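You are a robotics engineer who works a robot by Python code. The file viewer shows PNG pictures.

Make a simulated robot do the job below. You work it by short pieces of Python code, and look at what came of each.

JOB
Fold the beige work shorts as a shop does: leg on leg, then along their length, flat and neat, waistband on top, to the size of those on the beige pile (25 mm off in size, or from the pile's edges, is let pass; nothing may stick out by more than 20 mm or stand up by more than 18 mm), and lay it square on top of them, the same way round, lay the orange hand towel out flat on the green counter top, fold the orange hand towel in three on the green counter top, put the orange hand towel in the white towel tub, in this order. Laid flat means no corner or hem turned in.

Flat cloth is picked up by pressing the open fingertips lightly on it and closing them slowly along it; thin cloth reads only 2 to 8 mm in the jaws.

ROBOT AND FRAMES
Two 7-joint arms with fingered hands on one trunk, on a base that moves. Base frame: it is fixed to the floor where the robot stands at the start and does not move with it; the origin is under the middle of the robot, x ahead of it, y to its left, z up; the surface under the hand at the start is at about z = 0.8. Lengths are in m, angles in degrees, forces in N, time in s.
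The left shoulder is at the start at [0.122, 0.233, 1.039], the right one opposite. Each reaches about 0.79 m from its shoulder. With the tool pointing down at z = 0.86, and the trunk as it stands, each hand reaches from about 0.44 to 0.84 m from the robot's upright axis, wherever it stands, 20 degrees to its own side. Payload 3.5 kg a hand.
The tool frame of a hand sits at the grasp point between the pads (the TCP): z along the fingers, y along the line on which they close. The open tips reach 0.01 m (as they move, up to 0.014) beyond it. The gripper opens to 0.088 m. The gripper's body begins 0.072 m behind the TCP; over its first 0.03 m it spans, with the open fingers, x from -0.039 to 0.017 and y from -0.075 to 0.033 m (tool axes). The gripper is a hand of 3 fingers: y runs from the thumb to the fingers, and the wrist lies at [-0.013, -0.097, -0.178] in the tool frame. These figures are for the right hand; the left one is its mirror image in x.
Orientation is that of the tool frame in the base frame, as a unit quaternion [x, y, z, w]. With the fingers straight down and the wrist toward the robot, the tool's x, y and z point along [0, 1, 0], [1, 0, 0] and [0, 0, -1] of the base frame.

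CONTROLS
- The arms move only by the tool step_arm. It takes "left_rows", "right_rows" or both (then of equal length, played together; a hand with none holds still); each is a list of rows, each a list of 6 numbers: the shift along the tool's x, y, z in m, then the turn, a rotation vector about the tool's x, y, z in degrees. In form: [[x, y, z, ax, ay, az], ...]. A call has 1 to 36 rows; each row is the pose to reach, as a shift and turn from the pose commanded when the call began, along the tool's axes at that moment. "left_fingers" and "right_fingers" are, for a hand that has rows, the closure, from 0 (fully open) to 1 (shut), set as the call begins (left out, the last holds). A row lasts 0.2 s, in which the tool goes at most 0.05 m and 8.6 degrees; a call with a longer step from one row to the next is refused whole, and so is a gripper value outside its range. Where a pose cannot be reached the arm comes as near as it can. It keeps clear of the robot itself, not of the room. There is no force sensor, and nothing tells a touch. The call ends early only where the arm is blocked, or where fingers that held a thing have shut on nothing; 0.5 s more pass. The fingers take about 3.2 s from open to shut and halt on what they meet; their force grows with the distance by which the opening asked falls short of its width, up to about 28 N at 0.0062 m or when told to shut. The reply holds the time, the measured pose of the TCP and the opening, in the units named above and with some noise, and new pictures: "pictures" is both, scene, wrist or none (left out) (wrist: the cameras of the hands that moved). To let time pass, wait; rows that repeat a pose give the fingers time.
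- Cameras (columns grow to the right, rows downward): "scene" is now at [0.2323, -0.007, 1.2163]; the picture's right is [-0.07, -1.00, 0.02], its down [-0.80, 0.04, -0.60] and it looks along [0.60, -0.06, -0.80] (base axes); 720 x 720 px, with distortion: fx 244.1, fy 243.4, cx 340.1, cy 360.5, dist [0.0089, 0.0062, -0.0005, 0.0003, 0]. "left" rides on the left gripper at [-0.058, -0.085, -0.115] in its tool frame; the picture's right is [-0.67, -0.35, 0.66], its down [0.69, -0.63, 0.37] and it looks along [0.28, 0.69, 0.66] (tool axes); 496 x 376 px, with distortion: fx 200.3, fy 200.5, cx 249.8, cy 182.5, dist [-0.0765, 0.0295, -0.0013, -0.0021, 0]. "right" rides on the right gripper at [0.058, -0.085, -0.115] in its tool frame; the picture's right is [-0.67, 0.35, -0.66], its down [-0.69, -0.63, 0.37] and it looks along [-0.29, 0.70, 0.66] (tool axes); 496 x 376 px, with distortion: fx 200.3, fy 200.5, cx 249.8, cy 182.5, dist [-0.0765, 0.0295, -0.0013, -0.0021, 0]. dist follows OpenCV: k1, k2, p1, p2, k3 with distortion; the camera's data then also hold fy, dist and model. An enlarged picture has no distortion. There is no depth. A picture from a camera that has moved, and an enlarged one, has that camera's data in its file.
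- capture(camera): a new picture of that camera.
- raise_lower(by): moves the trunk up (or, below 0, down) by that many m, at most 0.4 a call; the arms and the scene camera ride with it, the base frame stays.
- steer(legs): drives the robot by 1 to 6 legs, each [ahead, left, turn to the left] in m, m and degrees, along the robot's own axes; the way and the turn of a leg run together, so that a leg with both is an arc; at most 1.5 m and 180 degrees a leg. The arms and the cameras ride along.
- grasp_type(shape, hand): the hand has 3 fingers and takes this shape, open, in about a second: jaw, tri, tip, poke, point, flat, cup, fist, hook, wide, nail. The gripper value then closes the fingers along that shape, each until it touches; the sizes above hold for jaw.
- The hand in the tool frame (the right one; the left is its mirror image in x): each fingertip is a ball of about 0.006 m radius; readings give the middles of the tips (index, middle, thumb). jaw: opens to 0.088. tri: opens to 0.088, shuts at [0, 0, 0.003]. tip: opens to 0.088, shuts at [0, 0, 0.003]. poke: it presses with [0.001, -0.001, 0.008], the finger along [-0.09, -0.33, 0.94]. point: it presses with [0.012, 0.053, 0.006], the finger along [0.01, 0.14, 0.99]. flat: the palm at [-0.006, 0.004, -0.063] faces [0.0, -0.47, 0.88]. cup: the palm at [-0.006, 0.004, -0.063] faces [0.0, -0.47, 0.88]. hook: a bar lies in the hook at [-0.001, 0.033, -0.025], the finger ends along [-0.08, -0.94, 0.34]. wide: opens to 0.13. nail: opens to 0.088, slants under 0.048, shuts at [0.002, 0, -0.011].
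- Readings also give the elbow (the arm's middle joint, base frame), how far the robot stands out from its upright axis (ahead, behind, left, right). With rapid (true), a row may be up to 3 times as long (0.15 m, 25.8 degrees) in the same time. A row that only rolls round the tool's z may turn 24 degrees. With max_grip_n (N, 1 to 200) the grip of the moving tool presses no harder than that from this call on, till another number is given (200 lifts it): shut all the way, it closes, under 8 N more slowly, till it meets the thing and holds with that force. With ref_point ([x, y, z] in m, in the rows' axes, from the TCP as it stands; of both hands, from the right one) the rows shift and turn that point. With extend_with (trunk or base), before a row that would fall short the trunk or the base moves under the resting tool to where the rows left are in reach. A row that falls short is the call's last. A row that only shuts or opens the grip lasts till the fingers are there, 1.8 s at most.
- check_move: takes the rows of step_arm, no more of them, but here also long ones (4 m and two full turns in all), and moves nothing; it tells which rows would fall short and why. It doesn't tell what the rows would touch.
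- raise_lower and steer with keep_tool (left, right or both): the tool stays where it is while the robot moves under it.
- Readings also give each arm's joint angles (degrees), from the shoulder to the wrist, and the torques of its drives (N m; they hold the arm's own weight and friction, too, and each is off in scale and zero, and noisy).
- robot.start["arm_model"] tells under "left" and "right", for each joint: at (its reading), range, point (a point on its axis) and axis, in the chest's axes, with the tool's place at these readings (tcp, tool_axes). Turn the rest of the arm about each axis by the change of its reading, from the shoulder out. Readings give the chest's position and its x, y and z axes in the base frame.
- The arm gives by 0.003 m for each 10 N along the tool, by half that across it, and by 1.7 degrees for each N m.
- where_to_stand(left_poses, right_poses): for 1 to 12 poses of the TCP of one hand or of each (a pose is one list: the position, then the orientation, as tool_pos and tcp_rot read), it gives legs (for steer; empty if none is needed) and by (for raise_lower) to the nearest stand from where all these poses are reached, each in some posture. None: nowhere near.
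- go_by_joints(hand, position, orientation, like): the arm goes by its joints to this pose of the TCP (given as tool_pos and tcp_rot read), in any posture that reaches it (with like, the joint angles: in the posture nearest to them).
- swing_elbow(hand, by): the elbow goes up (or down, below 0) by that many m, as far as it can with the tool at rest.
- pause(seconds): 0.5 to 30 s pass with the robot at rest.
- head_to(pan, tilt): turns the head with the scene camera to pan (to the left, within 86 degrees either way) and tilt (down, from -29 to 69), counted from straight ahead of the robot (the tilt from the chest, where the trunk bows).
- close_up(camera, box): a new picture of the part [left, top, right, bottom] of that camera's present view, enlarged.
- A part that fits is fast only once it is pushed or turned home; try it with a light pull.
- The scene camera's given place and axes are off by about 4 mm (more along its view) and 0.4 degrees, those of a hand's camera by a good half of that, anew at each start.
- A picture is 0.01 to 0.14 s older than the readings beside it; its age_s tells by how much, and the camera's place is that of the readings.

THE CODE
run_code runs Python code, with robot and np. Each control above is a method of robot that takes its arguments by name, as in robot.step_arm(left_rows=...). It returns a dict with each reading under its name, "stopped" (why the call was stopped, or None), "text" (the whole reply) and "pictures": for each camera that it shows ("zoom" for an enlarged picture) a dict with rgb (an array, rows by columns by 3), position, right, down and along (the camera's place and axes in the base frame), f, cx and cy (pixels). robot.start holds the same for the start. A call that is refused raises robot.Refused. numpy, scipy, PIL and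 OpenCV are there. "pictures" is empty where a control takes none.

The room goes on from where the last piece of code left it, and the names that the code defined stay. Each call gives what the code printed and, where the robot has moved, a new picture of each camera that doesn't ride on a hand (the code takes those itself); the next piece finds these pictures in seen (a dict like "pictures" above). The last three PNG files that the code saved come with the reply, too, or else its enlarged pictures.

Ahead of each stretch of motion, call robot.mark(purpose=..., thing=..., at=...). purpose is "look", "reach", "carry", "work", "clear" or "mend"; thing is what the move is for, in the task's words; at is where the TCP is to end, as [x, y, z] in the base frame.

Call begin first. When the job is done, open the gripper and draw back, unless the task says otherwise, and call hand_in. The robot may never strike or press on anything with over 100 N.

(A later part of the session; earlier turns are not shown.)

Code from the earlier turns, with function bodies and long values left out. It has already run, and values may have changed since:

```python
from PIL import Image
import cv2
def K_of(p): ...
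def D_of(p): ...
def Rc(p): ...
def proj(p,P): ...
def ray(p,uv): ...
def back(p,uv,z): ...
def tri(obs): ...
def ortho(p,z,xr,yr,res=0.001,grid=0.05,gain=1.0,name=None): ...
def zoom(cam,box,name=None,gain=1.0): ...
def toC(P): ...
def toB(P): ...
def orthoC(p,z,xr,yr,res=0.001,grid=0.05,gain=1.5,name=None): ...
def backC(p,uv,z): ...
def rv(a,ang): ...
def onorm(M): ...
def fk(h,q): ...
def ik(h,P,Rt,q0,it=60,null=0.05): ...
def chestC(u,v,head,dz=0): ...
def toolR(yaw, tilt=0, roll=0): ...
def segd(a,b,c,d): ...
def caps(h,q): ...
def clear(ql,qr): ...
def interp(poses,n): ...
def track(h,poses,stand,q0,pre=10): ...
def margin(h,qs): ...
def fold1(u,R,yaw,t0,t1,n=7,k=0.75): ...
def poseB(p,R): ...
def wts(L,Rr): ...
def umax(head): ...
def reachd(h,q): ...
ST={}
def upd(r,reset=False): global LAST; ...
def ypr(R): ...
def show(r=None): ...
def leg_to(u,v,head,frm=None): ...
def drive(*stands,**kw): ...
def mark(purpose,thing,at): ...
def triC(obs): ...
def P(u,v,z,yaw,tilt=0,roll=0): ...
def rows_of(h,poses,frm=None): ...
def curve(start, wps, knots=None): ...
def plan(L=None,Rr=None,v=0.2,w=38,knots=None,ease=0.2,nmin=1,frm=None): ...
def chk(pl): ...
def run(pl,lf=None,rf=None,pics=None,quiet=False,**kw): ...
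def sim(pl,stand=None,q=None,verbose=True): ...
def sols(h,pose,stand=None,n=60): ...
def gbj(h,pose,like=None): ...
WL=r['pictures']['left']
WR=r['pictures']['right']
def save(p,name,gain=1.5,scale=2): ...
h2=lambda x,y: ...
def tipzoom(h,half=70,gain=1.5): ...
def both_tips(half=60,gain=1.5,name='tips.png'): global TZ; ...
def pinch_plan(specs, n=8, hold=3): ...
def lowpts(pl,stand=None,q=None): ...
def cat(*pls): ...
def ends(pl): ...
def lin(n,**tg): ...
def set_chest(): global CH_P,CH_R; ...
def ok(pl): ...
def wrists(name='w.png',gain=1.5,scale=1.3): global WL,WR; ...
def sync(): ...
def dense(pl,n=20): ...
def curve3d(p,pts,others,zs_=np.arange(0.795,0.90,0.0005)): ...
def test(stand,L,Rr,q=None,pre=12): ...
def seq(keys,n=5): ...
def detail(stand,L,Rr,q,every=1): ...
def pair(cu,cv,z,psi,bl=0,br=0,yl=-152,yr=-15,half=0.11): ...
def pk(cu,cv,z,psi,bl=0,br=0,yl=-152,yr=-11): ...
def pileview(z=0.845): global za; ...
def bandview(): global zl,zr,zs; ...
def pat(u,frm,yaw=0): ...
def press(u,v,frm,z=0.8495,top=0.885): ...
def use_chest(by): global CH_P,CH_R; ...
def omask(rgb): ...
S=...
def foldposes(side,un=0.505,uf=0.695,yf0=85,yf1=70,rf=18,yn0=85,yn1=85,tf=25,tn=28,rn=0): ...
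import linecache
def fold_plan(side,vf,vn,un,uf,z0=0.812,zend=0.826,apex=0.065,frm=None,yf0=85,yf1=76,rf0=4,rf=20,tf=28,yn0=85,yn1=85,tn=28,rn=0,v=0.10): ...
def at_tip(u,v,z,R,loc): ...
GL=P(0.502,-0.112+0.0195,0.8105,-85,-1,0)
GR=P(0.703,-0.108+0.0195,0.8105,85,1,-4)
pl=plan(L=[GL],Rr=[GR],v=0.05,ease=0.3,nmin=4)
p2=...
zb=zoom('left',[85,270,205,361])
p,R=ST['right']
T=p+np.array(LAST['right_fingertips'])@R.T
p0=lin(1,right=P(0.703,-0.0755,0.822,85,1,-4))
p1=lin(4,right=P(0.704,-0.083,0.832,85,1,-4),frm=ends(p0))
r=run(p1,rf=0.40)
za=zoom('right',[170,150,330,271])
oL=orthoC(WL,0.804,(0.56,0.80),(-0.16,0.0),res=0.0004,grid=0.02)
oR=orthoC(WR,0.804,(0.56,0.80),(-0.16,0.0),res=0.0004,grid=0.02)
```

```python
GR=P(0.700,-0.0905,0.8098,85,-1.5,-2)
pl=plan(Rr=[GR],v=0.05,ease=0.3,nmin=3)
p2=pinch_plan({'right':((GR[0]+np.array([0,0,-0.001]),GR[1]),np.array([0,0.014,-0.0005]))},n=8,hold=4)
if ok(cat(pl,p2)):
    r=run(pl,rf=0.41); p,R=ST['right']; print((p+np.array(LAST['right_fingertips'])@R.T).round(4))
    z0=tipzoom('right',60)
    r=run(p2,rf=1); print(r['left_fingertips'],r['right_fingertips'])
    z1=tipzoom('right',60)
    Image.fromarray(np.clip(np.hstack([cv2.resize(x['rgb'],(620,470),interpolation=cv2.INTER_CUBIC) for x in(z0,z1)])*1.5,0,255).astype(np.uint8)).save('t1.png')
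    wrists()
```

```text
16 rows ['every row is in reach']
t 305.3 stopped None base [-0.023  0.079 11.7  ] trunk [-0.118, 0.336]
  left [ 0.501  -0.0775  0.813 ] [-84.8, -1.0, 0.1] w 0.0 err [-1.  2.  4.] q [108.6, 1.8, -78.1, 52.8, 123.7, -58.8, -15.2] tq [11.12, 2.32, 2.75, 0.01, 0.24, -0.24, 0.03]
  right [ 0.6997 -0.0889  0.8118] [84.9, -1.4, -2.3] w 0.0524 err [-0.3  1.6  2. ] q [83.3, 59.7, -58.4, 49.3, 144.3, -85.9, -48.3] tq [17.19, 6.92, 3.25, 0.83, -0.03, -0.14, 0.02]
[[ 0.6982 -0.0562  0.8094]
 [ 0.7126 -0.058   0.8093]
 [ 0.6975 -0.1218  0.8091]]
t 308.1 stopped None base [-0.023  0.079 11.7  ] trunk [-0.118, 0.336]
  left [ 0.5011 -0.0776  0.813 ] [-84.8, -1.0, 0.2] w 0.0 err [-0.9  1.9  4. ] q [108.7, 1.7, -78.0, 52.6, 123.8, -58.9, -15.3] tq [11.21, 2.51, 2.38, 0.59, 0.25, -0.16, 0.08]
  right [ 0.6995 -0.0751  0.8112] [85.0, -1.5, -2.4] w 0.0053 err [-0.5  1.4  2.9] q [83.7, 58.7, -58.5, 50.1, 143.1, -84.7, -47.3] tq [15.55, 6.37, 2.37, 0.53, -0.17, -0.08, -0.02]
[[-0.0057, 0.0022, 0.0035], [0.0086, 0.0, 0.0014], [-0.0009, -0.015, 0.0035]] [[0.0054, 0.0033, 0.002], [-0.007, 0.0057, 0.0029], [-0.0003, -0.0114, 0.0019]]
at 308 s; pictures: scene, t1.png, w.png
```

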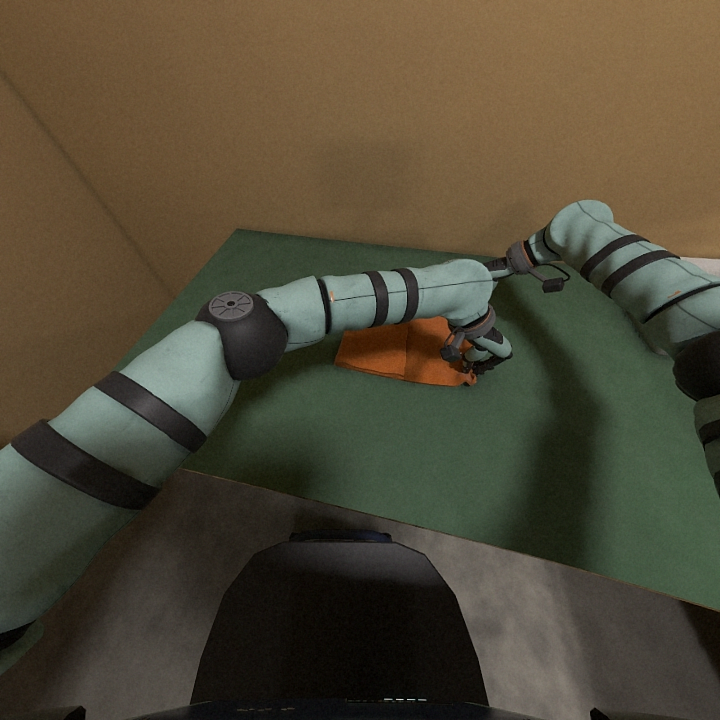

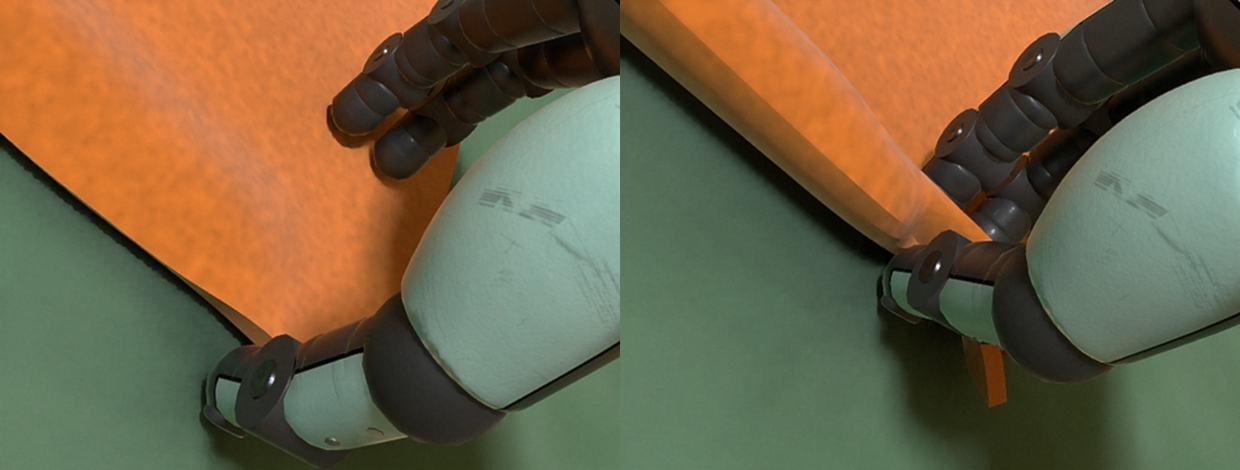

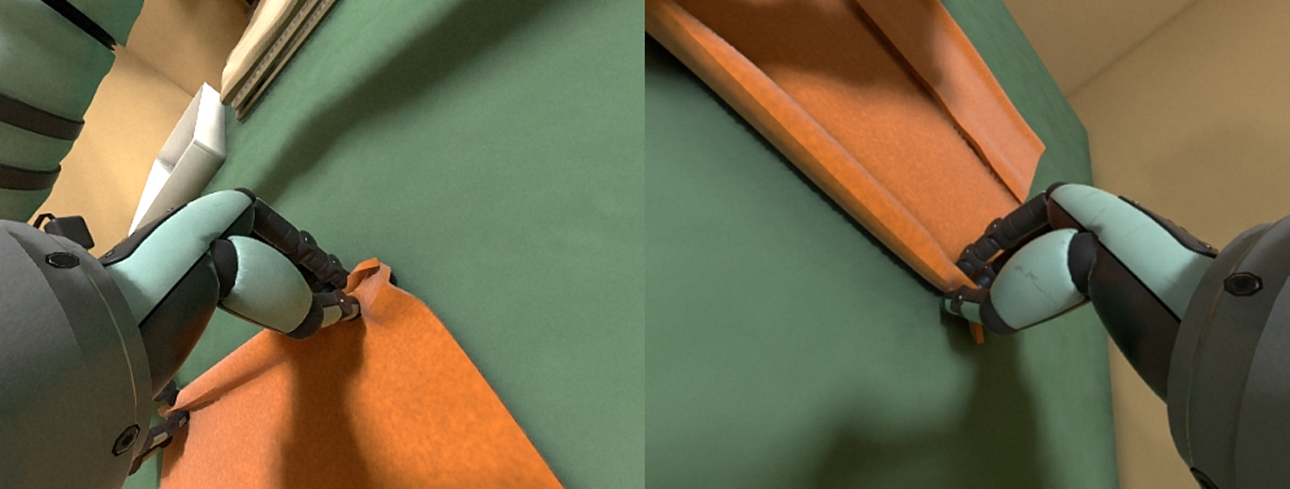

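```python
ZS=zoom('scene',[320,270,530,430]); orthoC(ZS,0.806,(0.43,0.78),(-0.15,0.23),res=0.0005,grid=0.02,name='o.png')
oL=orthoC(WL,0.804,(0.43,0.78),(-0.15,0.25),res=0.0007,grid=0.05); oR=orthoC(WR,0.804,(0.43,0.78),(-0.15,0.25),res=0.0007,grid=0.05)
Image.fromarray(np.hstack([oL,oR])).save('o2.png')
zb=zoom('right',[140,0,340,152]); save(zb,'z1.png',1.4,1.6); ZB=zb
```

```text
at 308 s; pictures: o.png, o2.png, z1.png
```

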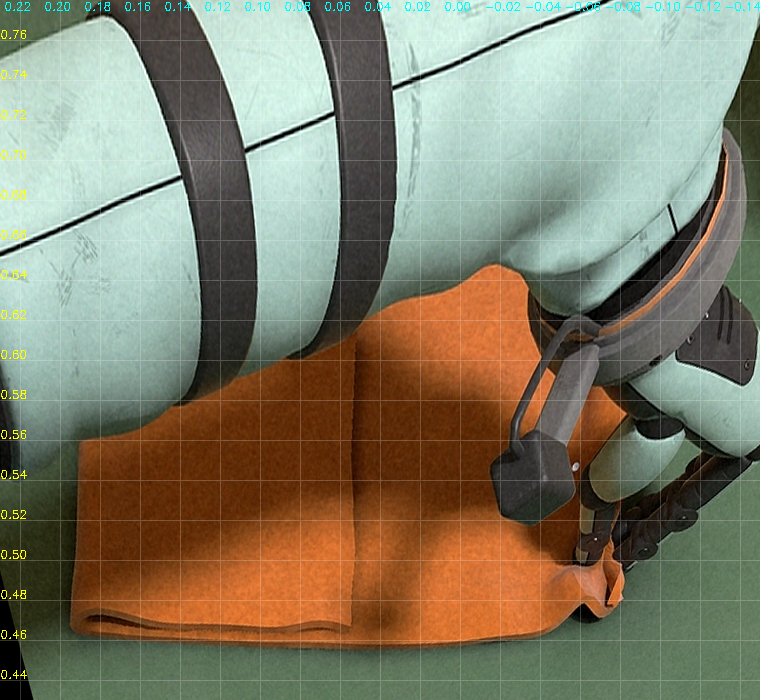

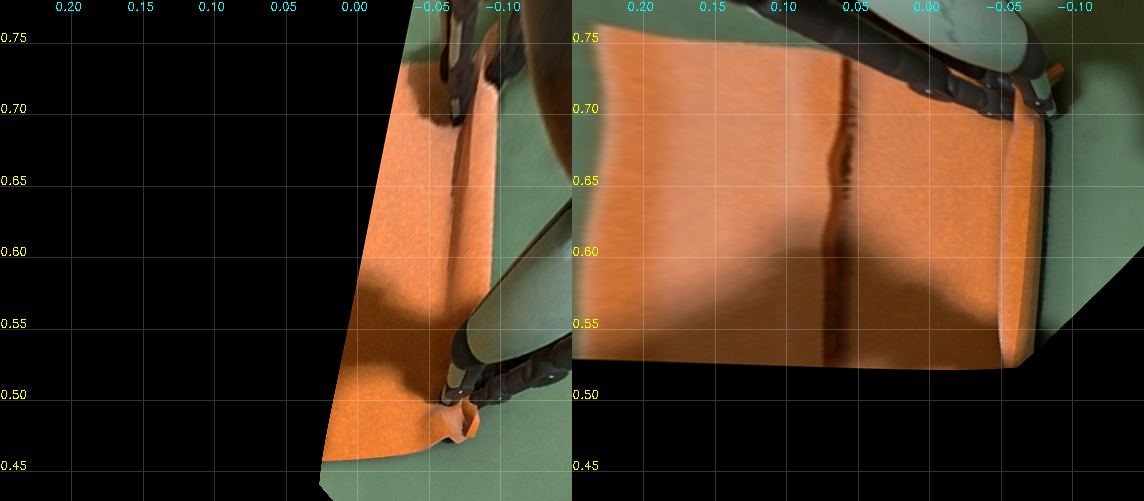

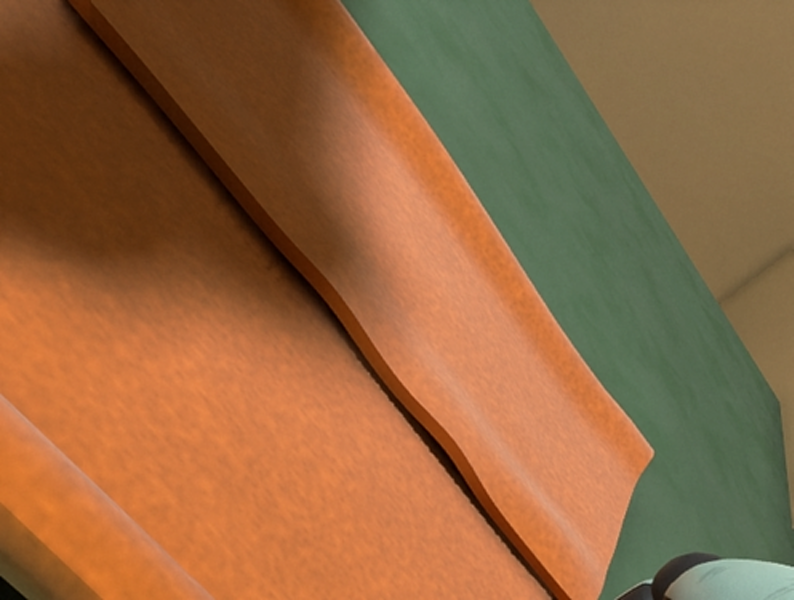

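```python
pf=fold_plan('R',(-0.0765,0.131),(-0.0795,0.130),(0.502,0.503),(0.700,0.702),zend=0.832,rf0=2,apex=0.068,tf=24,tn=24)
lowpts(pf)
if ok(pf):
    mark('work','orange hand towel: fold the right third over',[0.702,0.131,0.832])
    r=run(pf); print(r['left_fingertips'],r['right_fingertips'],toC(LAST['left_elbow']),toC(LAST['right_elbow']))
    wrists(); ZS=zoom('scene',[300,250,460,410],'z1.png',1.4)
    orthoC(ZS,0.808,(0.43,0.80),(-0.02,0.24),res=0.0005,grid=0.02,name='o.png')
```

```text
left err 0.000 margin [ 62.  24.  71.  49.  39.  99. 141.] end [ 75.  35. -47.  87. 125. -65. -31.]
   right err 0.000 margin [ 69.  51.  80.  43.  22.  77. 126.] end [101.  28. -67.  45. 100. -86. -11.]
   clear [0.056 0.152] end [0.057 0.245]
    left [[0.28, 0.47, 0.91], [0.5, 0.29, 0.96], [0.5, 0.29, 0.96], [0.5, 0.18, 0.9], [0.5, 0.13, 0.84], [0.43, 0.25, 0.91]]
    right [[0.44, -0.07, 1.02], [0.65, 0.12, 1.03], [0.65, 0.12, 1.03], [0.68, 0.15, 0.91], [0.7, 0.13, 0.84], [0.6, 0.11, 0.95]]
17 rows ['every row is in reach']
t 312.4 stopped None base [-0.023  0.079 11.7  ] trunk [-0.118, 0.336]
  left [0.5022 0.1331 0.8329] [-85.1, -24.1, -0.0] w 0.0 err [-0.8  3.1  0.9] q [81.6, 41.4, -59.5, 88.7, 133.0, -54.9, -38.4] tq [13.87, 3.27, 4.55, 1.56, 0.55, 0.09, 0.15]
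  right [0.702  0.1336 0.8325] [75.8, 24.2, -20.4] w 0.0 err [0.  2.6 0.5] q [105.7, 30.2, -78.8, 46.6, 108.1, -79.7, -11.3] tq [23.15, 5.06, 3.59, -0.71, -0.22, 0.26, -0.17]
[[-0.0057, 0.0022, 0.0035], [0.0082, 0.0002, 0.0034], [-0.0005, -0.0138, 0.0027]] [[0.0051, 0.0003, 0.0021], [-0.0106, 0.0025, 0.0042], [-0.0012, -0.0127, 0.003]] [0.2884 0.4916 0.951 ] [ 0.439  -0.0748  1.044 ]
at 312 s; pictures: scene, w.png, z1.png, o.png
```

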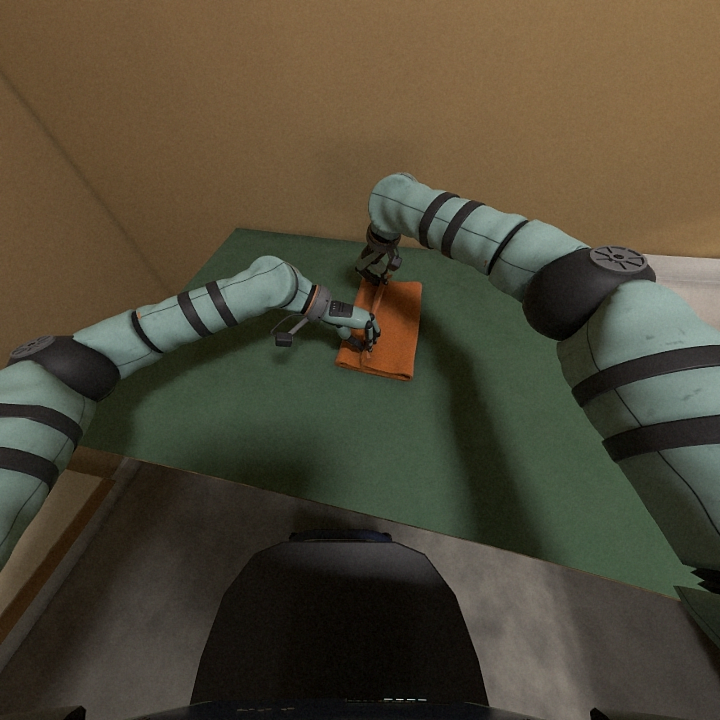

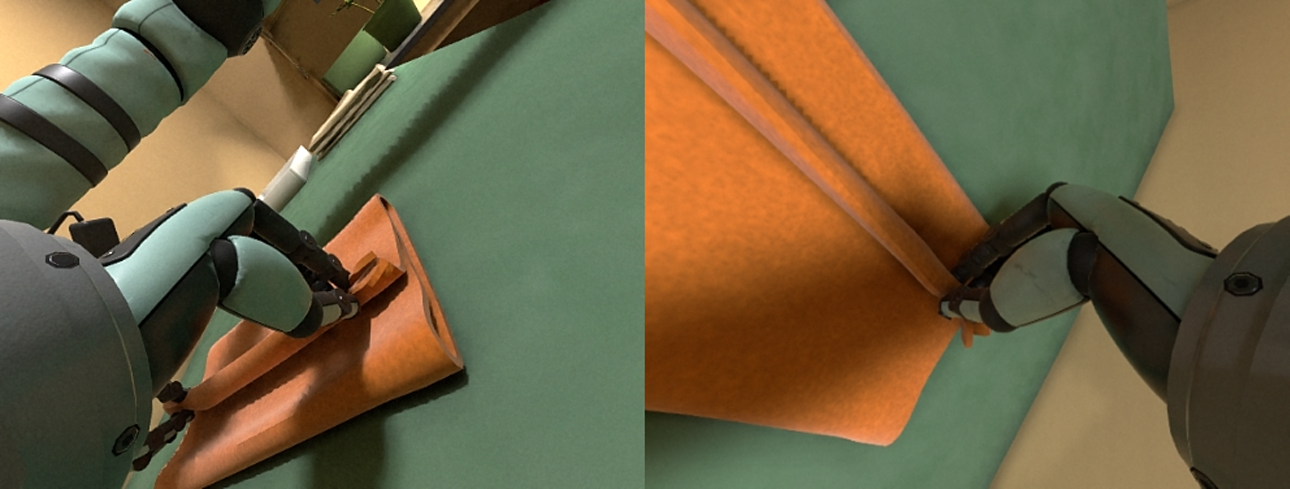

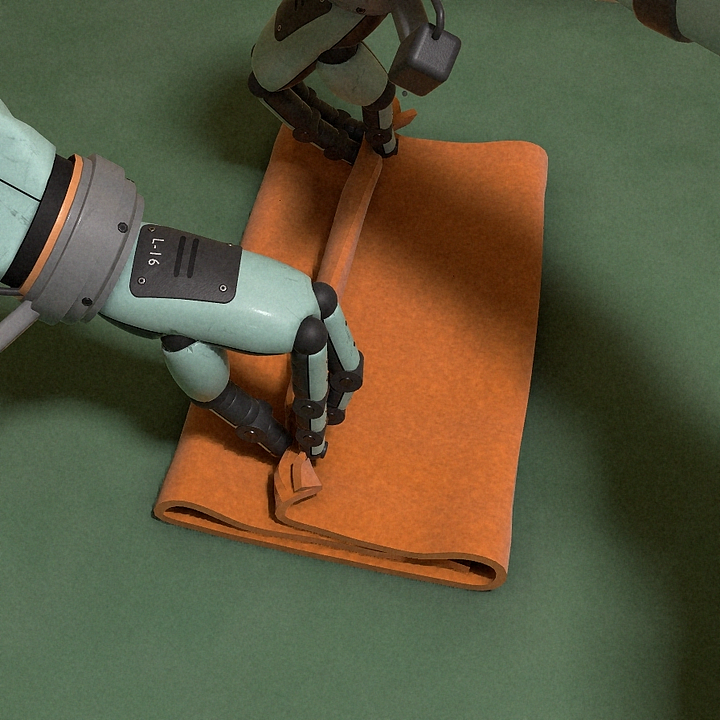

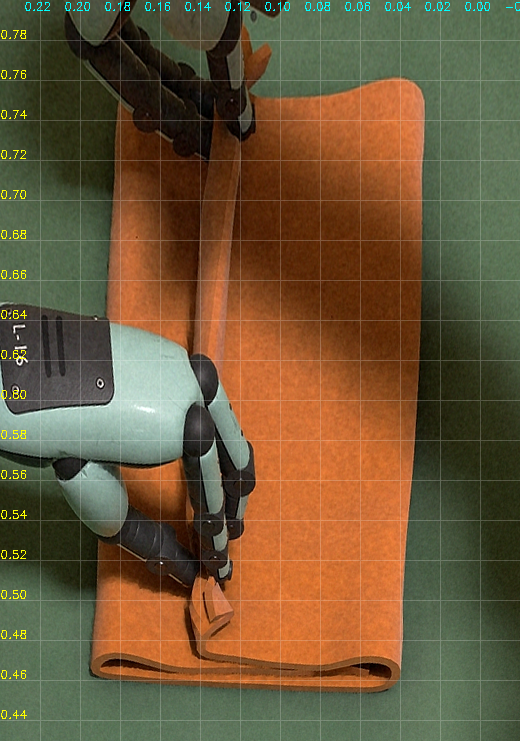

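```python
pl=lin(4,left=P(0.503,0.124,0.838,-85,-16,0),right=P(0.702,0.124,0.840,78,16,-19))
if ok(pl):
    mark('clear','orange hand towel',[0.702,0.124,0.84])
    r=run(pl,lf=0.33,rf=0.33)
    for h in('left','right'):
        p,R=ST[h]; print(h,(p+np.array(LAST[h+'_fingertips'])@R.T).round(4).tolist())
    wrists(); ZS=zoom('scene',[310,260,440,390],'z1.png',1.5)
    orthoC(ZS,0.815,(0.43,0.80),(-0.02,0.24),res=0.0005,grid=0.02,name='o.png')
```

```text
4 rows ['every row is in reach']
t 314.3 stopped None base [-0.023  0.079 11.7  ] trunk [-0.118, 0.336]
  left [0.502  0.1256 0.8381] [-84.9, -16.3, 0.1] w 0.0595 err [-1.   1.6  0.1] q [88.7, 40.9, -64.8, 89.0, 128.6, -56.4, -29.2] tq [13.8, 3.51, 5.57, 0.84, 0.41, 0.33, 0.05]
  right [0.7015 0.1252 0.8397] [77.9, 16.2, -19.4] w 0.0568 err [-0.5  1.2 -0.3] q [102.7, 38.0, -75.3, 56.8, 107.1, -73.0, -12.7] tq [21.75, 5.29, 4.14, 0.25, -0.04, 0.42, 0.03]
left [[0.4994, 0.0901, 0.8452], [0.514, 0.0916, 0.8452], [0.4987, 0.1588, 0.8253]]
right [[0.7049, 0.1577, 0.8258], [0.7184, 0.1574, 0.8305], [0.6947, 0.0903, 0.8485]]
at 315 s; pictures: scene, w.png, z1.png, o.png
```

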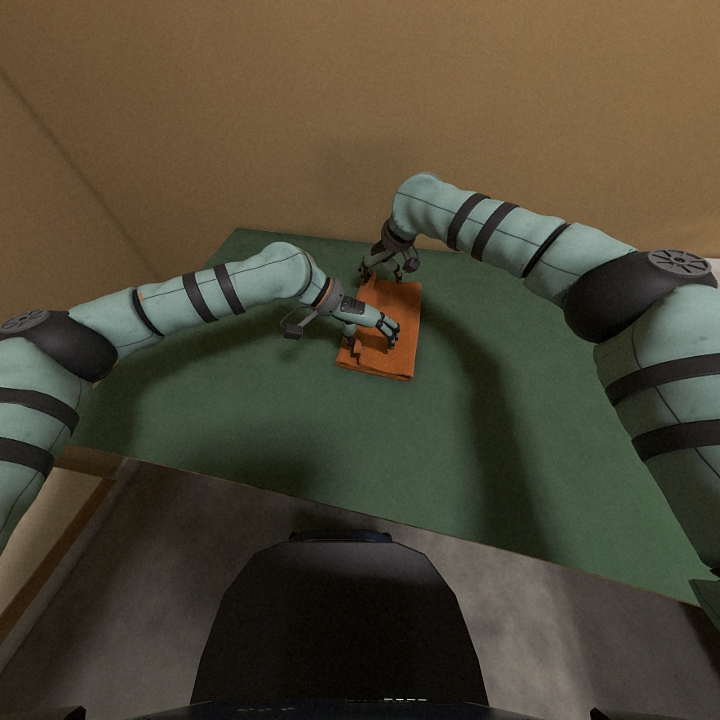

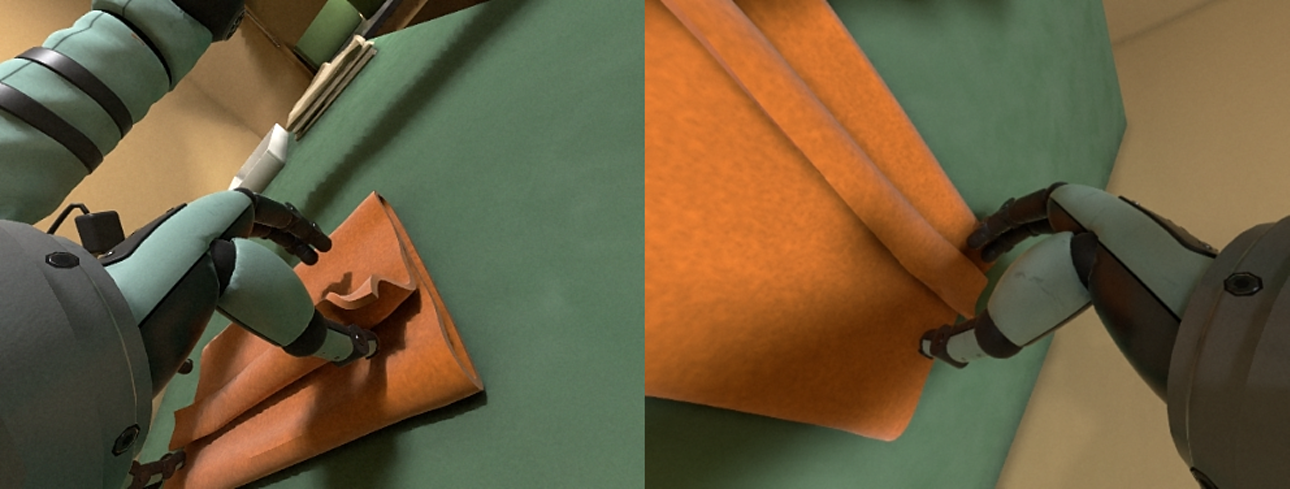

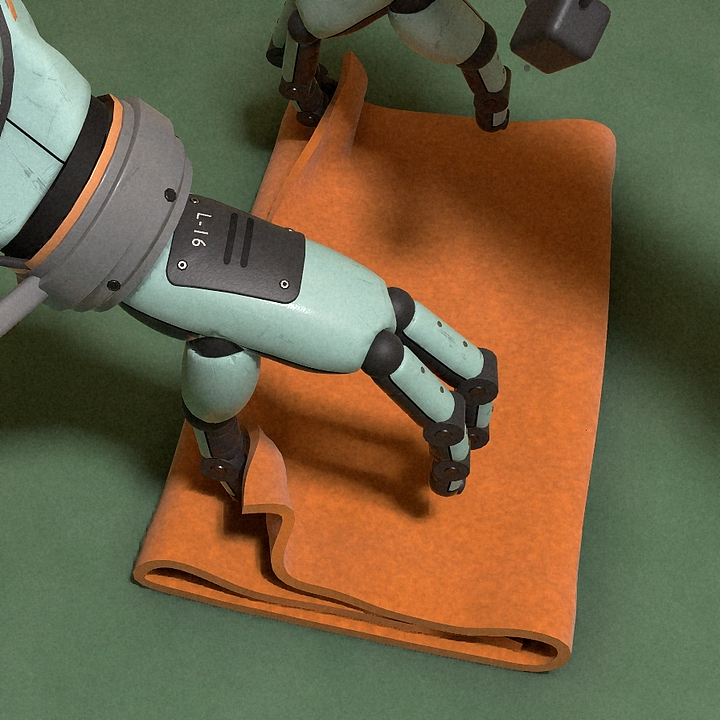

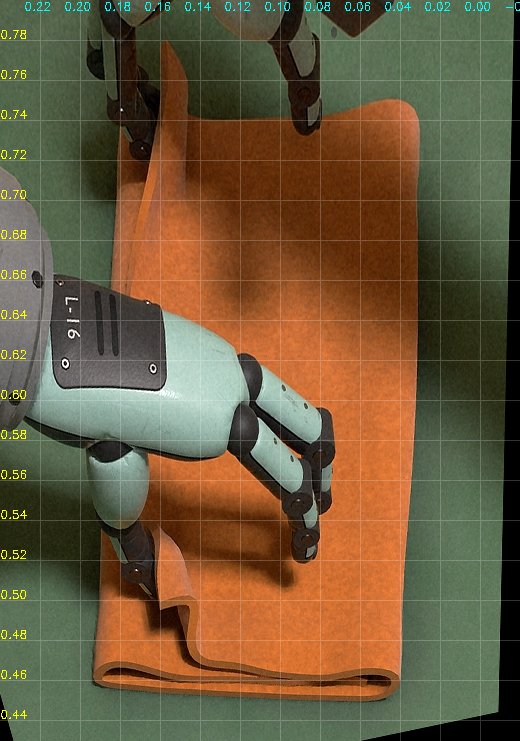

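```python
wrists(); ZL=zoom('left',[220,130,390,330]); save(ZL,'z2.png',1.3,1.6)
ZS=zoom('scene',[325,325,425,395],'z1.png',1.5); print(ZS['rgb'].shape,ZL['rgb'].shape)
```

```text
(720, 720, 3) (375, 496, 3)
at 316 s; pictures: w.png, z2.png, z1.png
```

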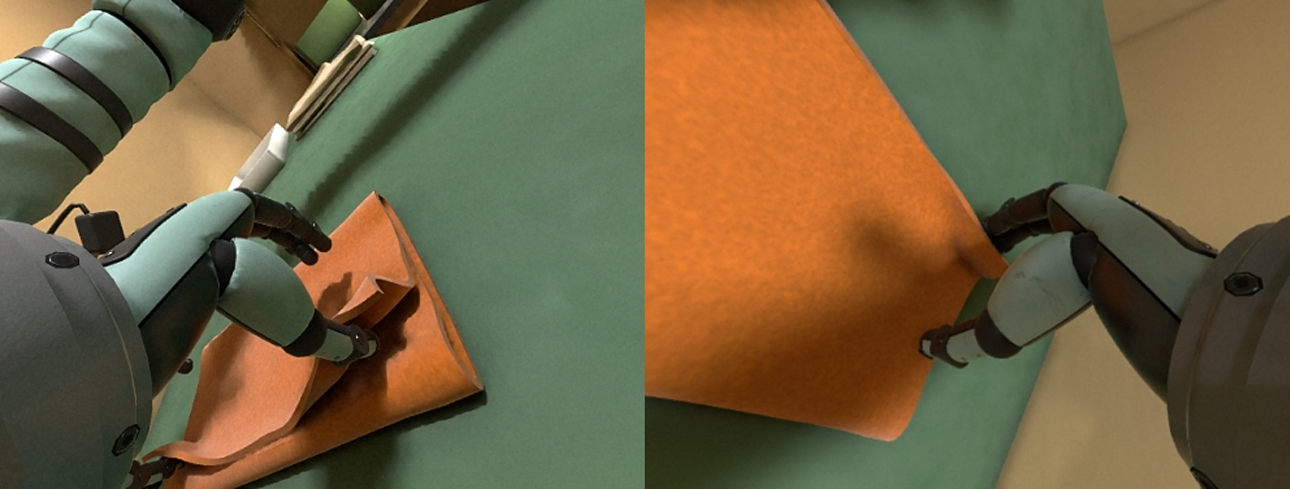

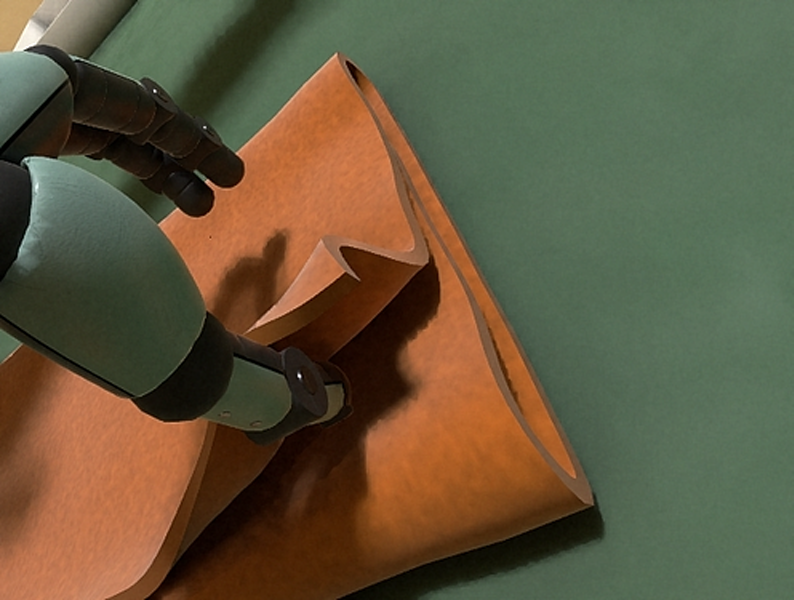

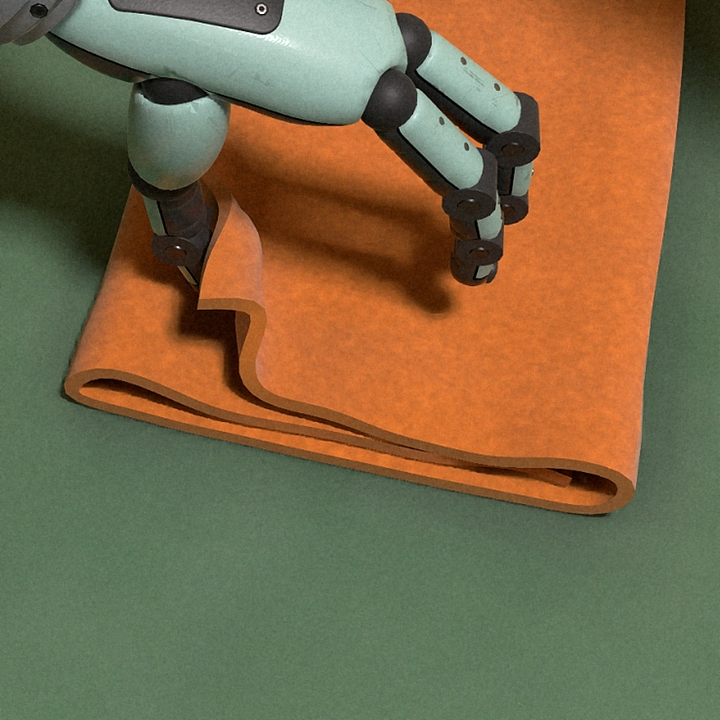

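```python
fLl=[0.003,0.036,0.003]; tRr=[0.0,-0.036,0.003]
RLa=toolR(-86,-6,0); RLb=toolR(-87,5,0); RRa=toolR(80,6,-17); RRb=toolR(82,-5,-15)
Lw=[at_tip(0.500,0.108,0.836,RLa,fLl),at_tip(0.492,0.128,0.8245,RLb,fLl),at_tip(0.490,0.152,0.8245,RLb,fLl),at_tip(0.490,0.176,0.8275,RLb,fLl),at_tip(0.490,0.184,0.84,RLb,fLl),at_tip(0.492,0.184,0.875,RLb,fLl)]
Rw=[at_tip(0.700,0.106,0.838,RRa,tRr),at_tip(0.704,0.124,0.8255,RRb,tRr),at_tip(0.706,0.145,0.826,RRb,tRr),at_tip(0.706,0.166,0.829,RRb,tRr),at_tip(0.706,0.174,0.842,RRb,tRr),at_tip(0.702,0.174,0.875,RRb,tRr)]
pl=plan(L=Lw,Rr=Rw,v=0.06); lowpts(pl)
if ok(pl):
    mark('work','orange hand towel: lay the hem down',pl['right'][-1][0])
    r=run(pl)
    wrists(); ZS=zoom('scene',[310,260,440,390],'z1.png',1.5)
    orthoC(ZS,0.812,(0.43,0.80),(-0.02,0.24),res=0.0005,grid=0.02,name='o.png')
```

```text
left err 0.000 margin [ 72.  63.  75.  51.  31.  80. 144.] end [ 97.  49. -63.  92. 133. -84. -13.]
   right err 0.000 margin [ 68.  52.  73.  44.  54.  91. 143.] end [ 98.  30. -55.  48. 107. -66. -24.]
   clear [0.059 0.255] end [0.084 0.255]
    left [[0.29, 0.51, 1.04], [0.49, 0.3, 1.07], [0.49, 0.3, 1.07], [0.49, 0.23, 0.97], [0.48, 0.22, 0.88], [0.42, 0.29, 1.01]]
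    right [[0.44, -0.09, 1.02], [0.65, 0.1, 1.05], [0.65, 0.1, 1.05], [0.69, 0.18, 0.96], [0.7, 0.21, 0.88], [0.61, 0.13, 0.97]]
15 rows ['every row is in reach']
t 318.9 stopped None base [-0.023  0.079 11.7  ] trunk [-0.118, 0.336]
  left [0.4857 0.221  0.881 ] [-86.7, 4.7, -0.2] w 0.0597 err [-1.5  1.6 -0.1] q [102.6, 52.0, -72.4, 93.2, 136.3, -76.4, -17.7] tq [13.69, 3.89, 5.43, -0.38, 0.27, 0.28, -0.01]
  right [0.7064 0.2112 0.8811] [81.8, -4.6, -15.0] w 0.0568 err [0.2 1.8 0.1] q [101.5, 31.9, -64.0, 47.9, 113.2, -61.9, -25.1] tq [23.12, 4.45, 3.77, 0.99, 0.08, 0.53, 0.04]
at 319 s; pictures: scene, w.png, z1.png, o.png
```

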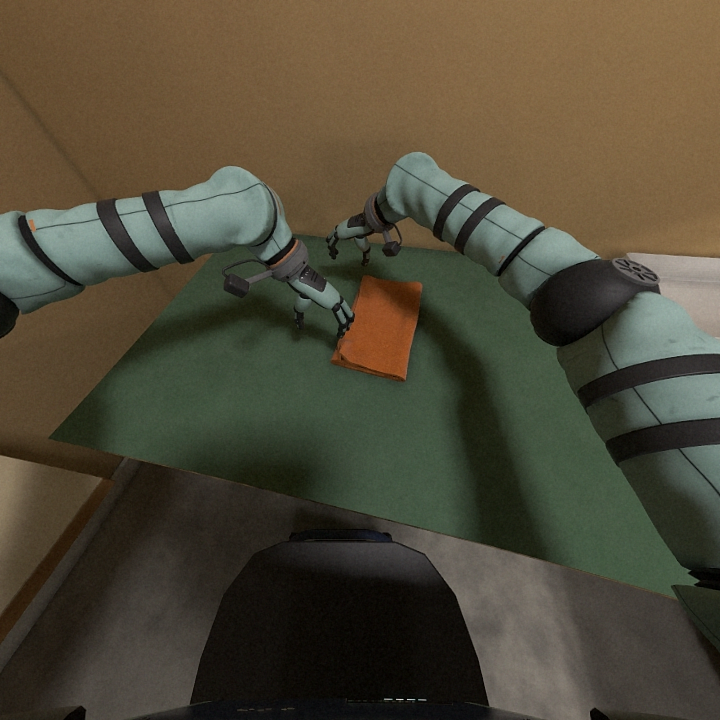

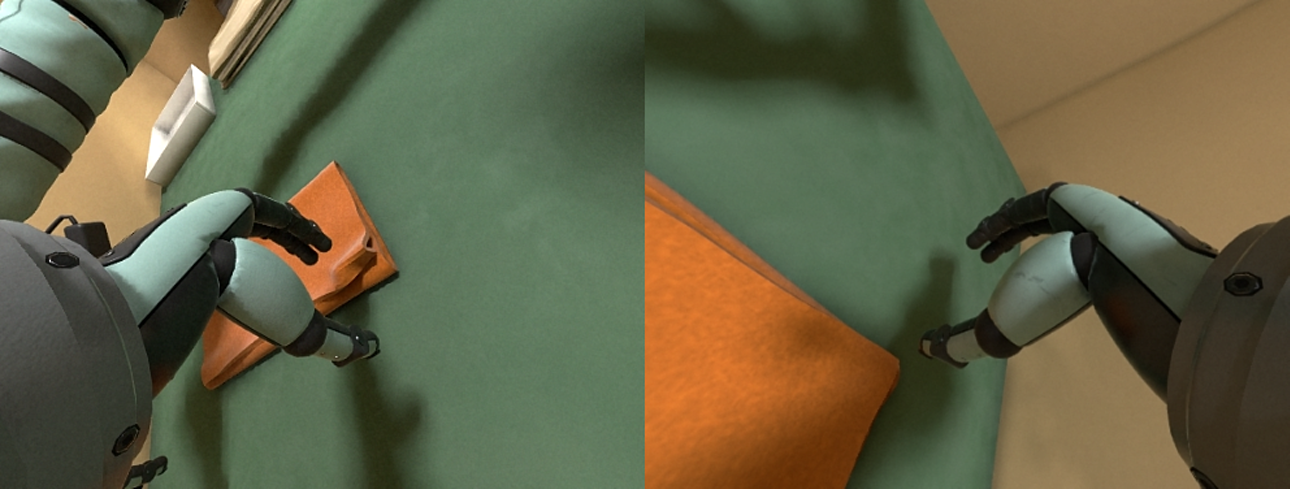

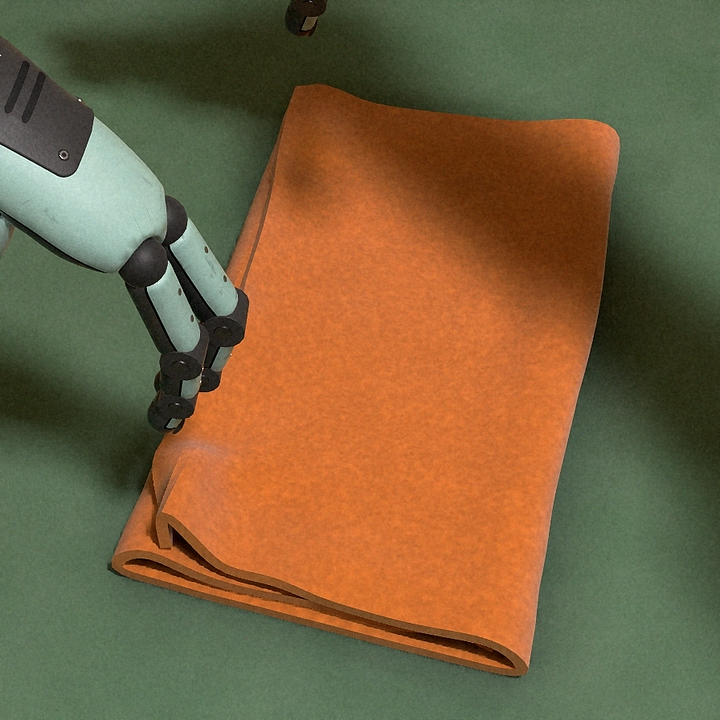

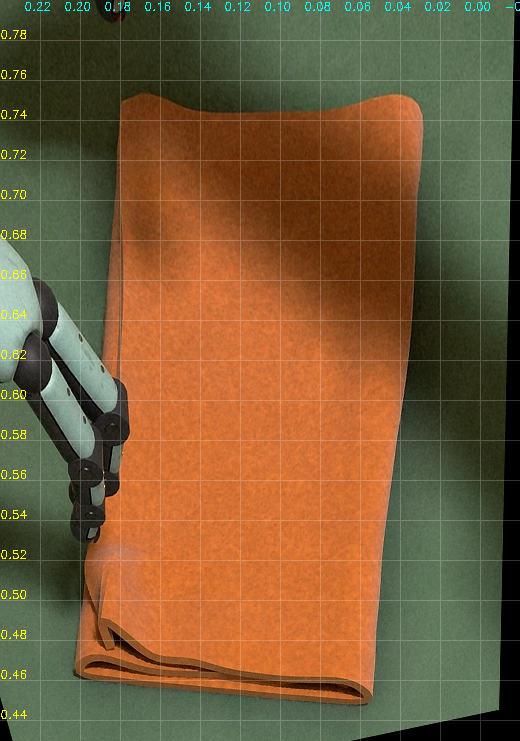

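```python
ZS=zoom('scene',[322,325,372,375],'z1.png',1.6)
ZL=zoom('left',[235,165,325,233]); save(ZL,'z2.png',1.5,1.8)
```

```text
at 319 s; pictures: z1.png, z2.png
```

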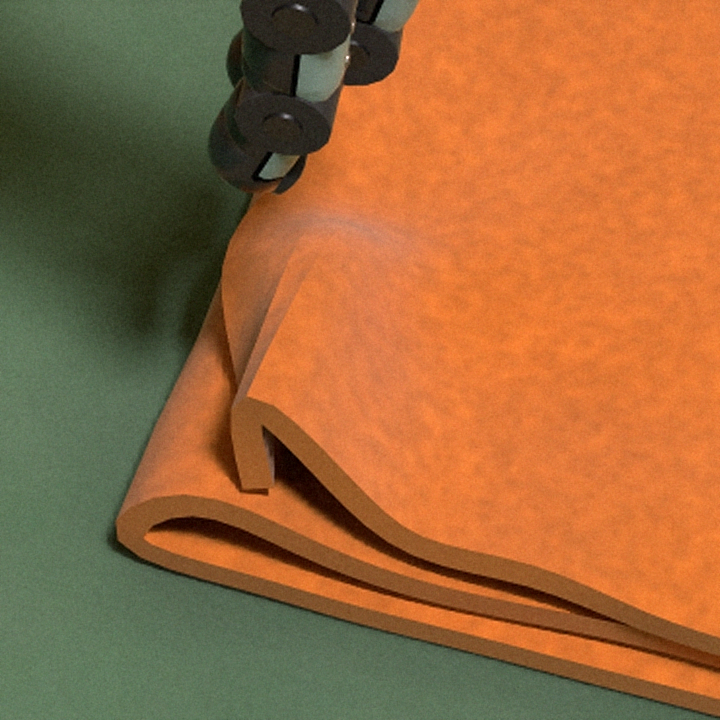

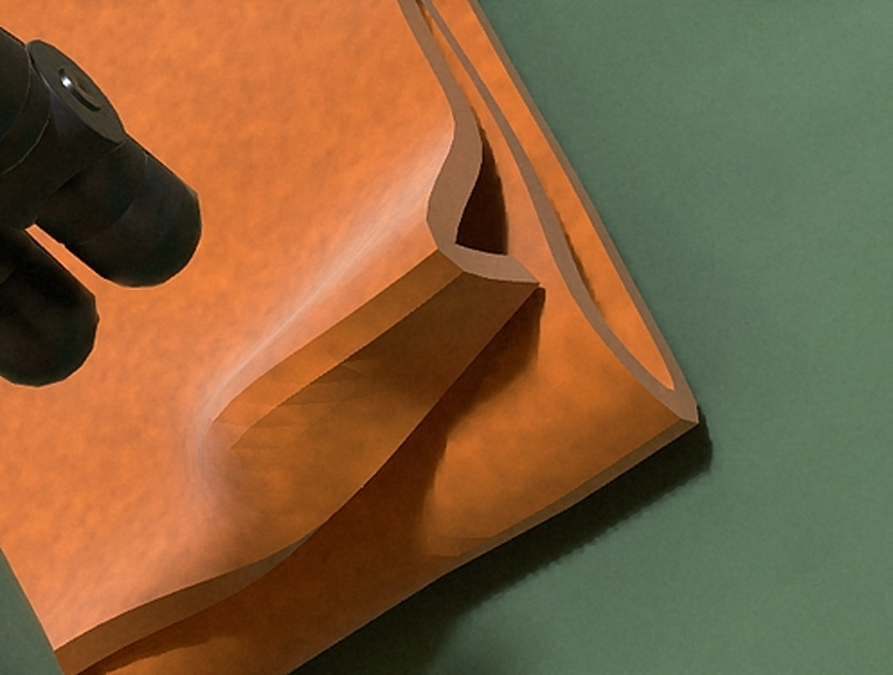

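```python
s=1.8
for nm,a,b in[('tip outer',(242,490),(540,285)),('tip inner',(268,490),(508,255)),('ridge',(246,398),(440,249)),('ridge2',(232,412),(462,270)),('apex in',(262,425),(457,243)),('valley top',(412,532),(455,125)),('crease',(117,525),(697,421)),('first top',(190,496),(592,335)),('ridge far',(305,237),(214,420))]:
    print(nm,triC([(ZS,a),(ZL,(b[0]/s,b[1]/s))]))
```

```text
tip outer (array([0.4697, 0.1858, 0.8193]), [[-2.0, 2.7], [-2.4, 0.1]])
tip inner (array([0.4698, 0.1819, 0.8211]), [[0.6, -0.8], [0.7, -0.0]])
ridge (array([0.4718, 0.1857, 0.8374]), [[-2.4, 3.5], [-3.1, 0.2]])
ridge2 (array([0.4718, 0.1875, 0.8342]), [[-1.4, 2.0], [-1.8, 0.1]])
apex in (array([0.4713, 0.1834, 0.8327]), [[-2.4, 3.5], [-3.0, 0.1]])
valley top (array([0.4677, 0.162 , 0.8189]), [[-2.5, 3.6], [-2.8, 0.2]])
crease (array([0.4671, 0.2037, 0.8082]), [[-5.8, 6.7], [-6.7, -0.2]])
first top (array([0.4687, 0.1931, 0.8169]), [[-2.8, 3.6], [-3.3, 0.0]])
ridge far (array([0.503 , 0.1834, 0.8359]), [[2.1, -4.3], [3.3, -0.4]])
at 319 s; pictures: none, as the robot has not moved
```

```python
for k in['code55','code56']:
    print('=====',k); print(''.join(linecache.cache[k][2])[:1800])
# tub from the picture taken at the first stand of the lay-down (S) and the one at the fold stand
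save(S,'s.png',1.3,1.5)
print(toC(S['position']))
```

```text
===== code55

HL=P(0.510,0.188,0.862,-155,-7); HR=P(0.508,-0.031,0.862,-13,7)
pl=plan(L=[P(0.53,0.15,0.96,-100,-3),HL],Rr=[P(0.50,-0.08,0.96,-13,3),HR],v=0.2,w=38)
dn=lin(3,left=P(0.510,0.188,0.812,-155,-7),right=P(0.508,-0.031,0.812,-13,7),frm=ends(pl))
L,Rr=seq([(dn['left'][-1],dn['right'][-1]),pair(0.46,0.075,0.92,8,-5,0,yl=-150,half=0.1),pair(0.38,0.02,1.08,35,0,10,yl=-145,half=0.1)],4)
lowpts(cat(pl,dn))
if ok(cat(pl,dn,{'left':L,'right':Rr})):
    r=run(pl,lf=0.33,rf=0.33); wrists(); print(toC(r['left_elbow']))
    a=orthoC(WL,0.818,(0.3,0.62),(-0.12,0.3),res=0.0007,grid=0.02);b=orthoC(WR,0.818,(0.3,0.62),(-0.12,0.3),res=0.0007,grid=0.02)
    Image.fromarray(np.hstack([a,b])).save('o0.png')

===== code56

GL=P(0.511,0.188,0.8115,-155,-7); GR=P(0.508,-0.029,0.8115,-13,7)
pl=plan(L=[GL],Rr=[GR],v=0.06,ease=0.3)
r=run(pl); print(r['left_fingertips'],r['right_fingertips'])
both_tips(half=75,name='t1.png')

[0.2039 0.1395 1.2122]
at 319 s; pictures: s.png
```

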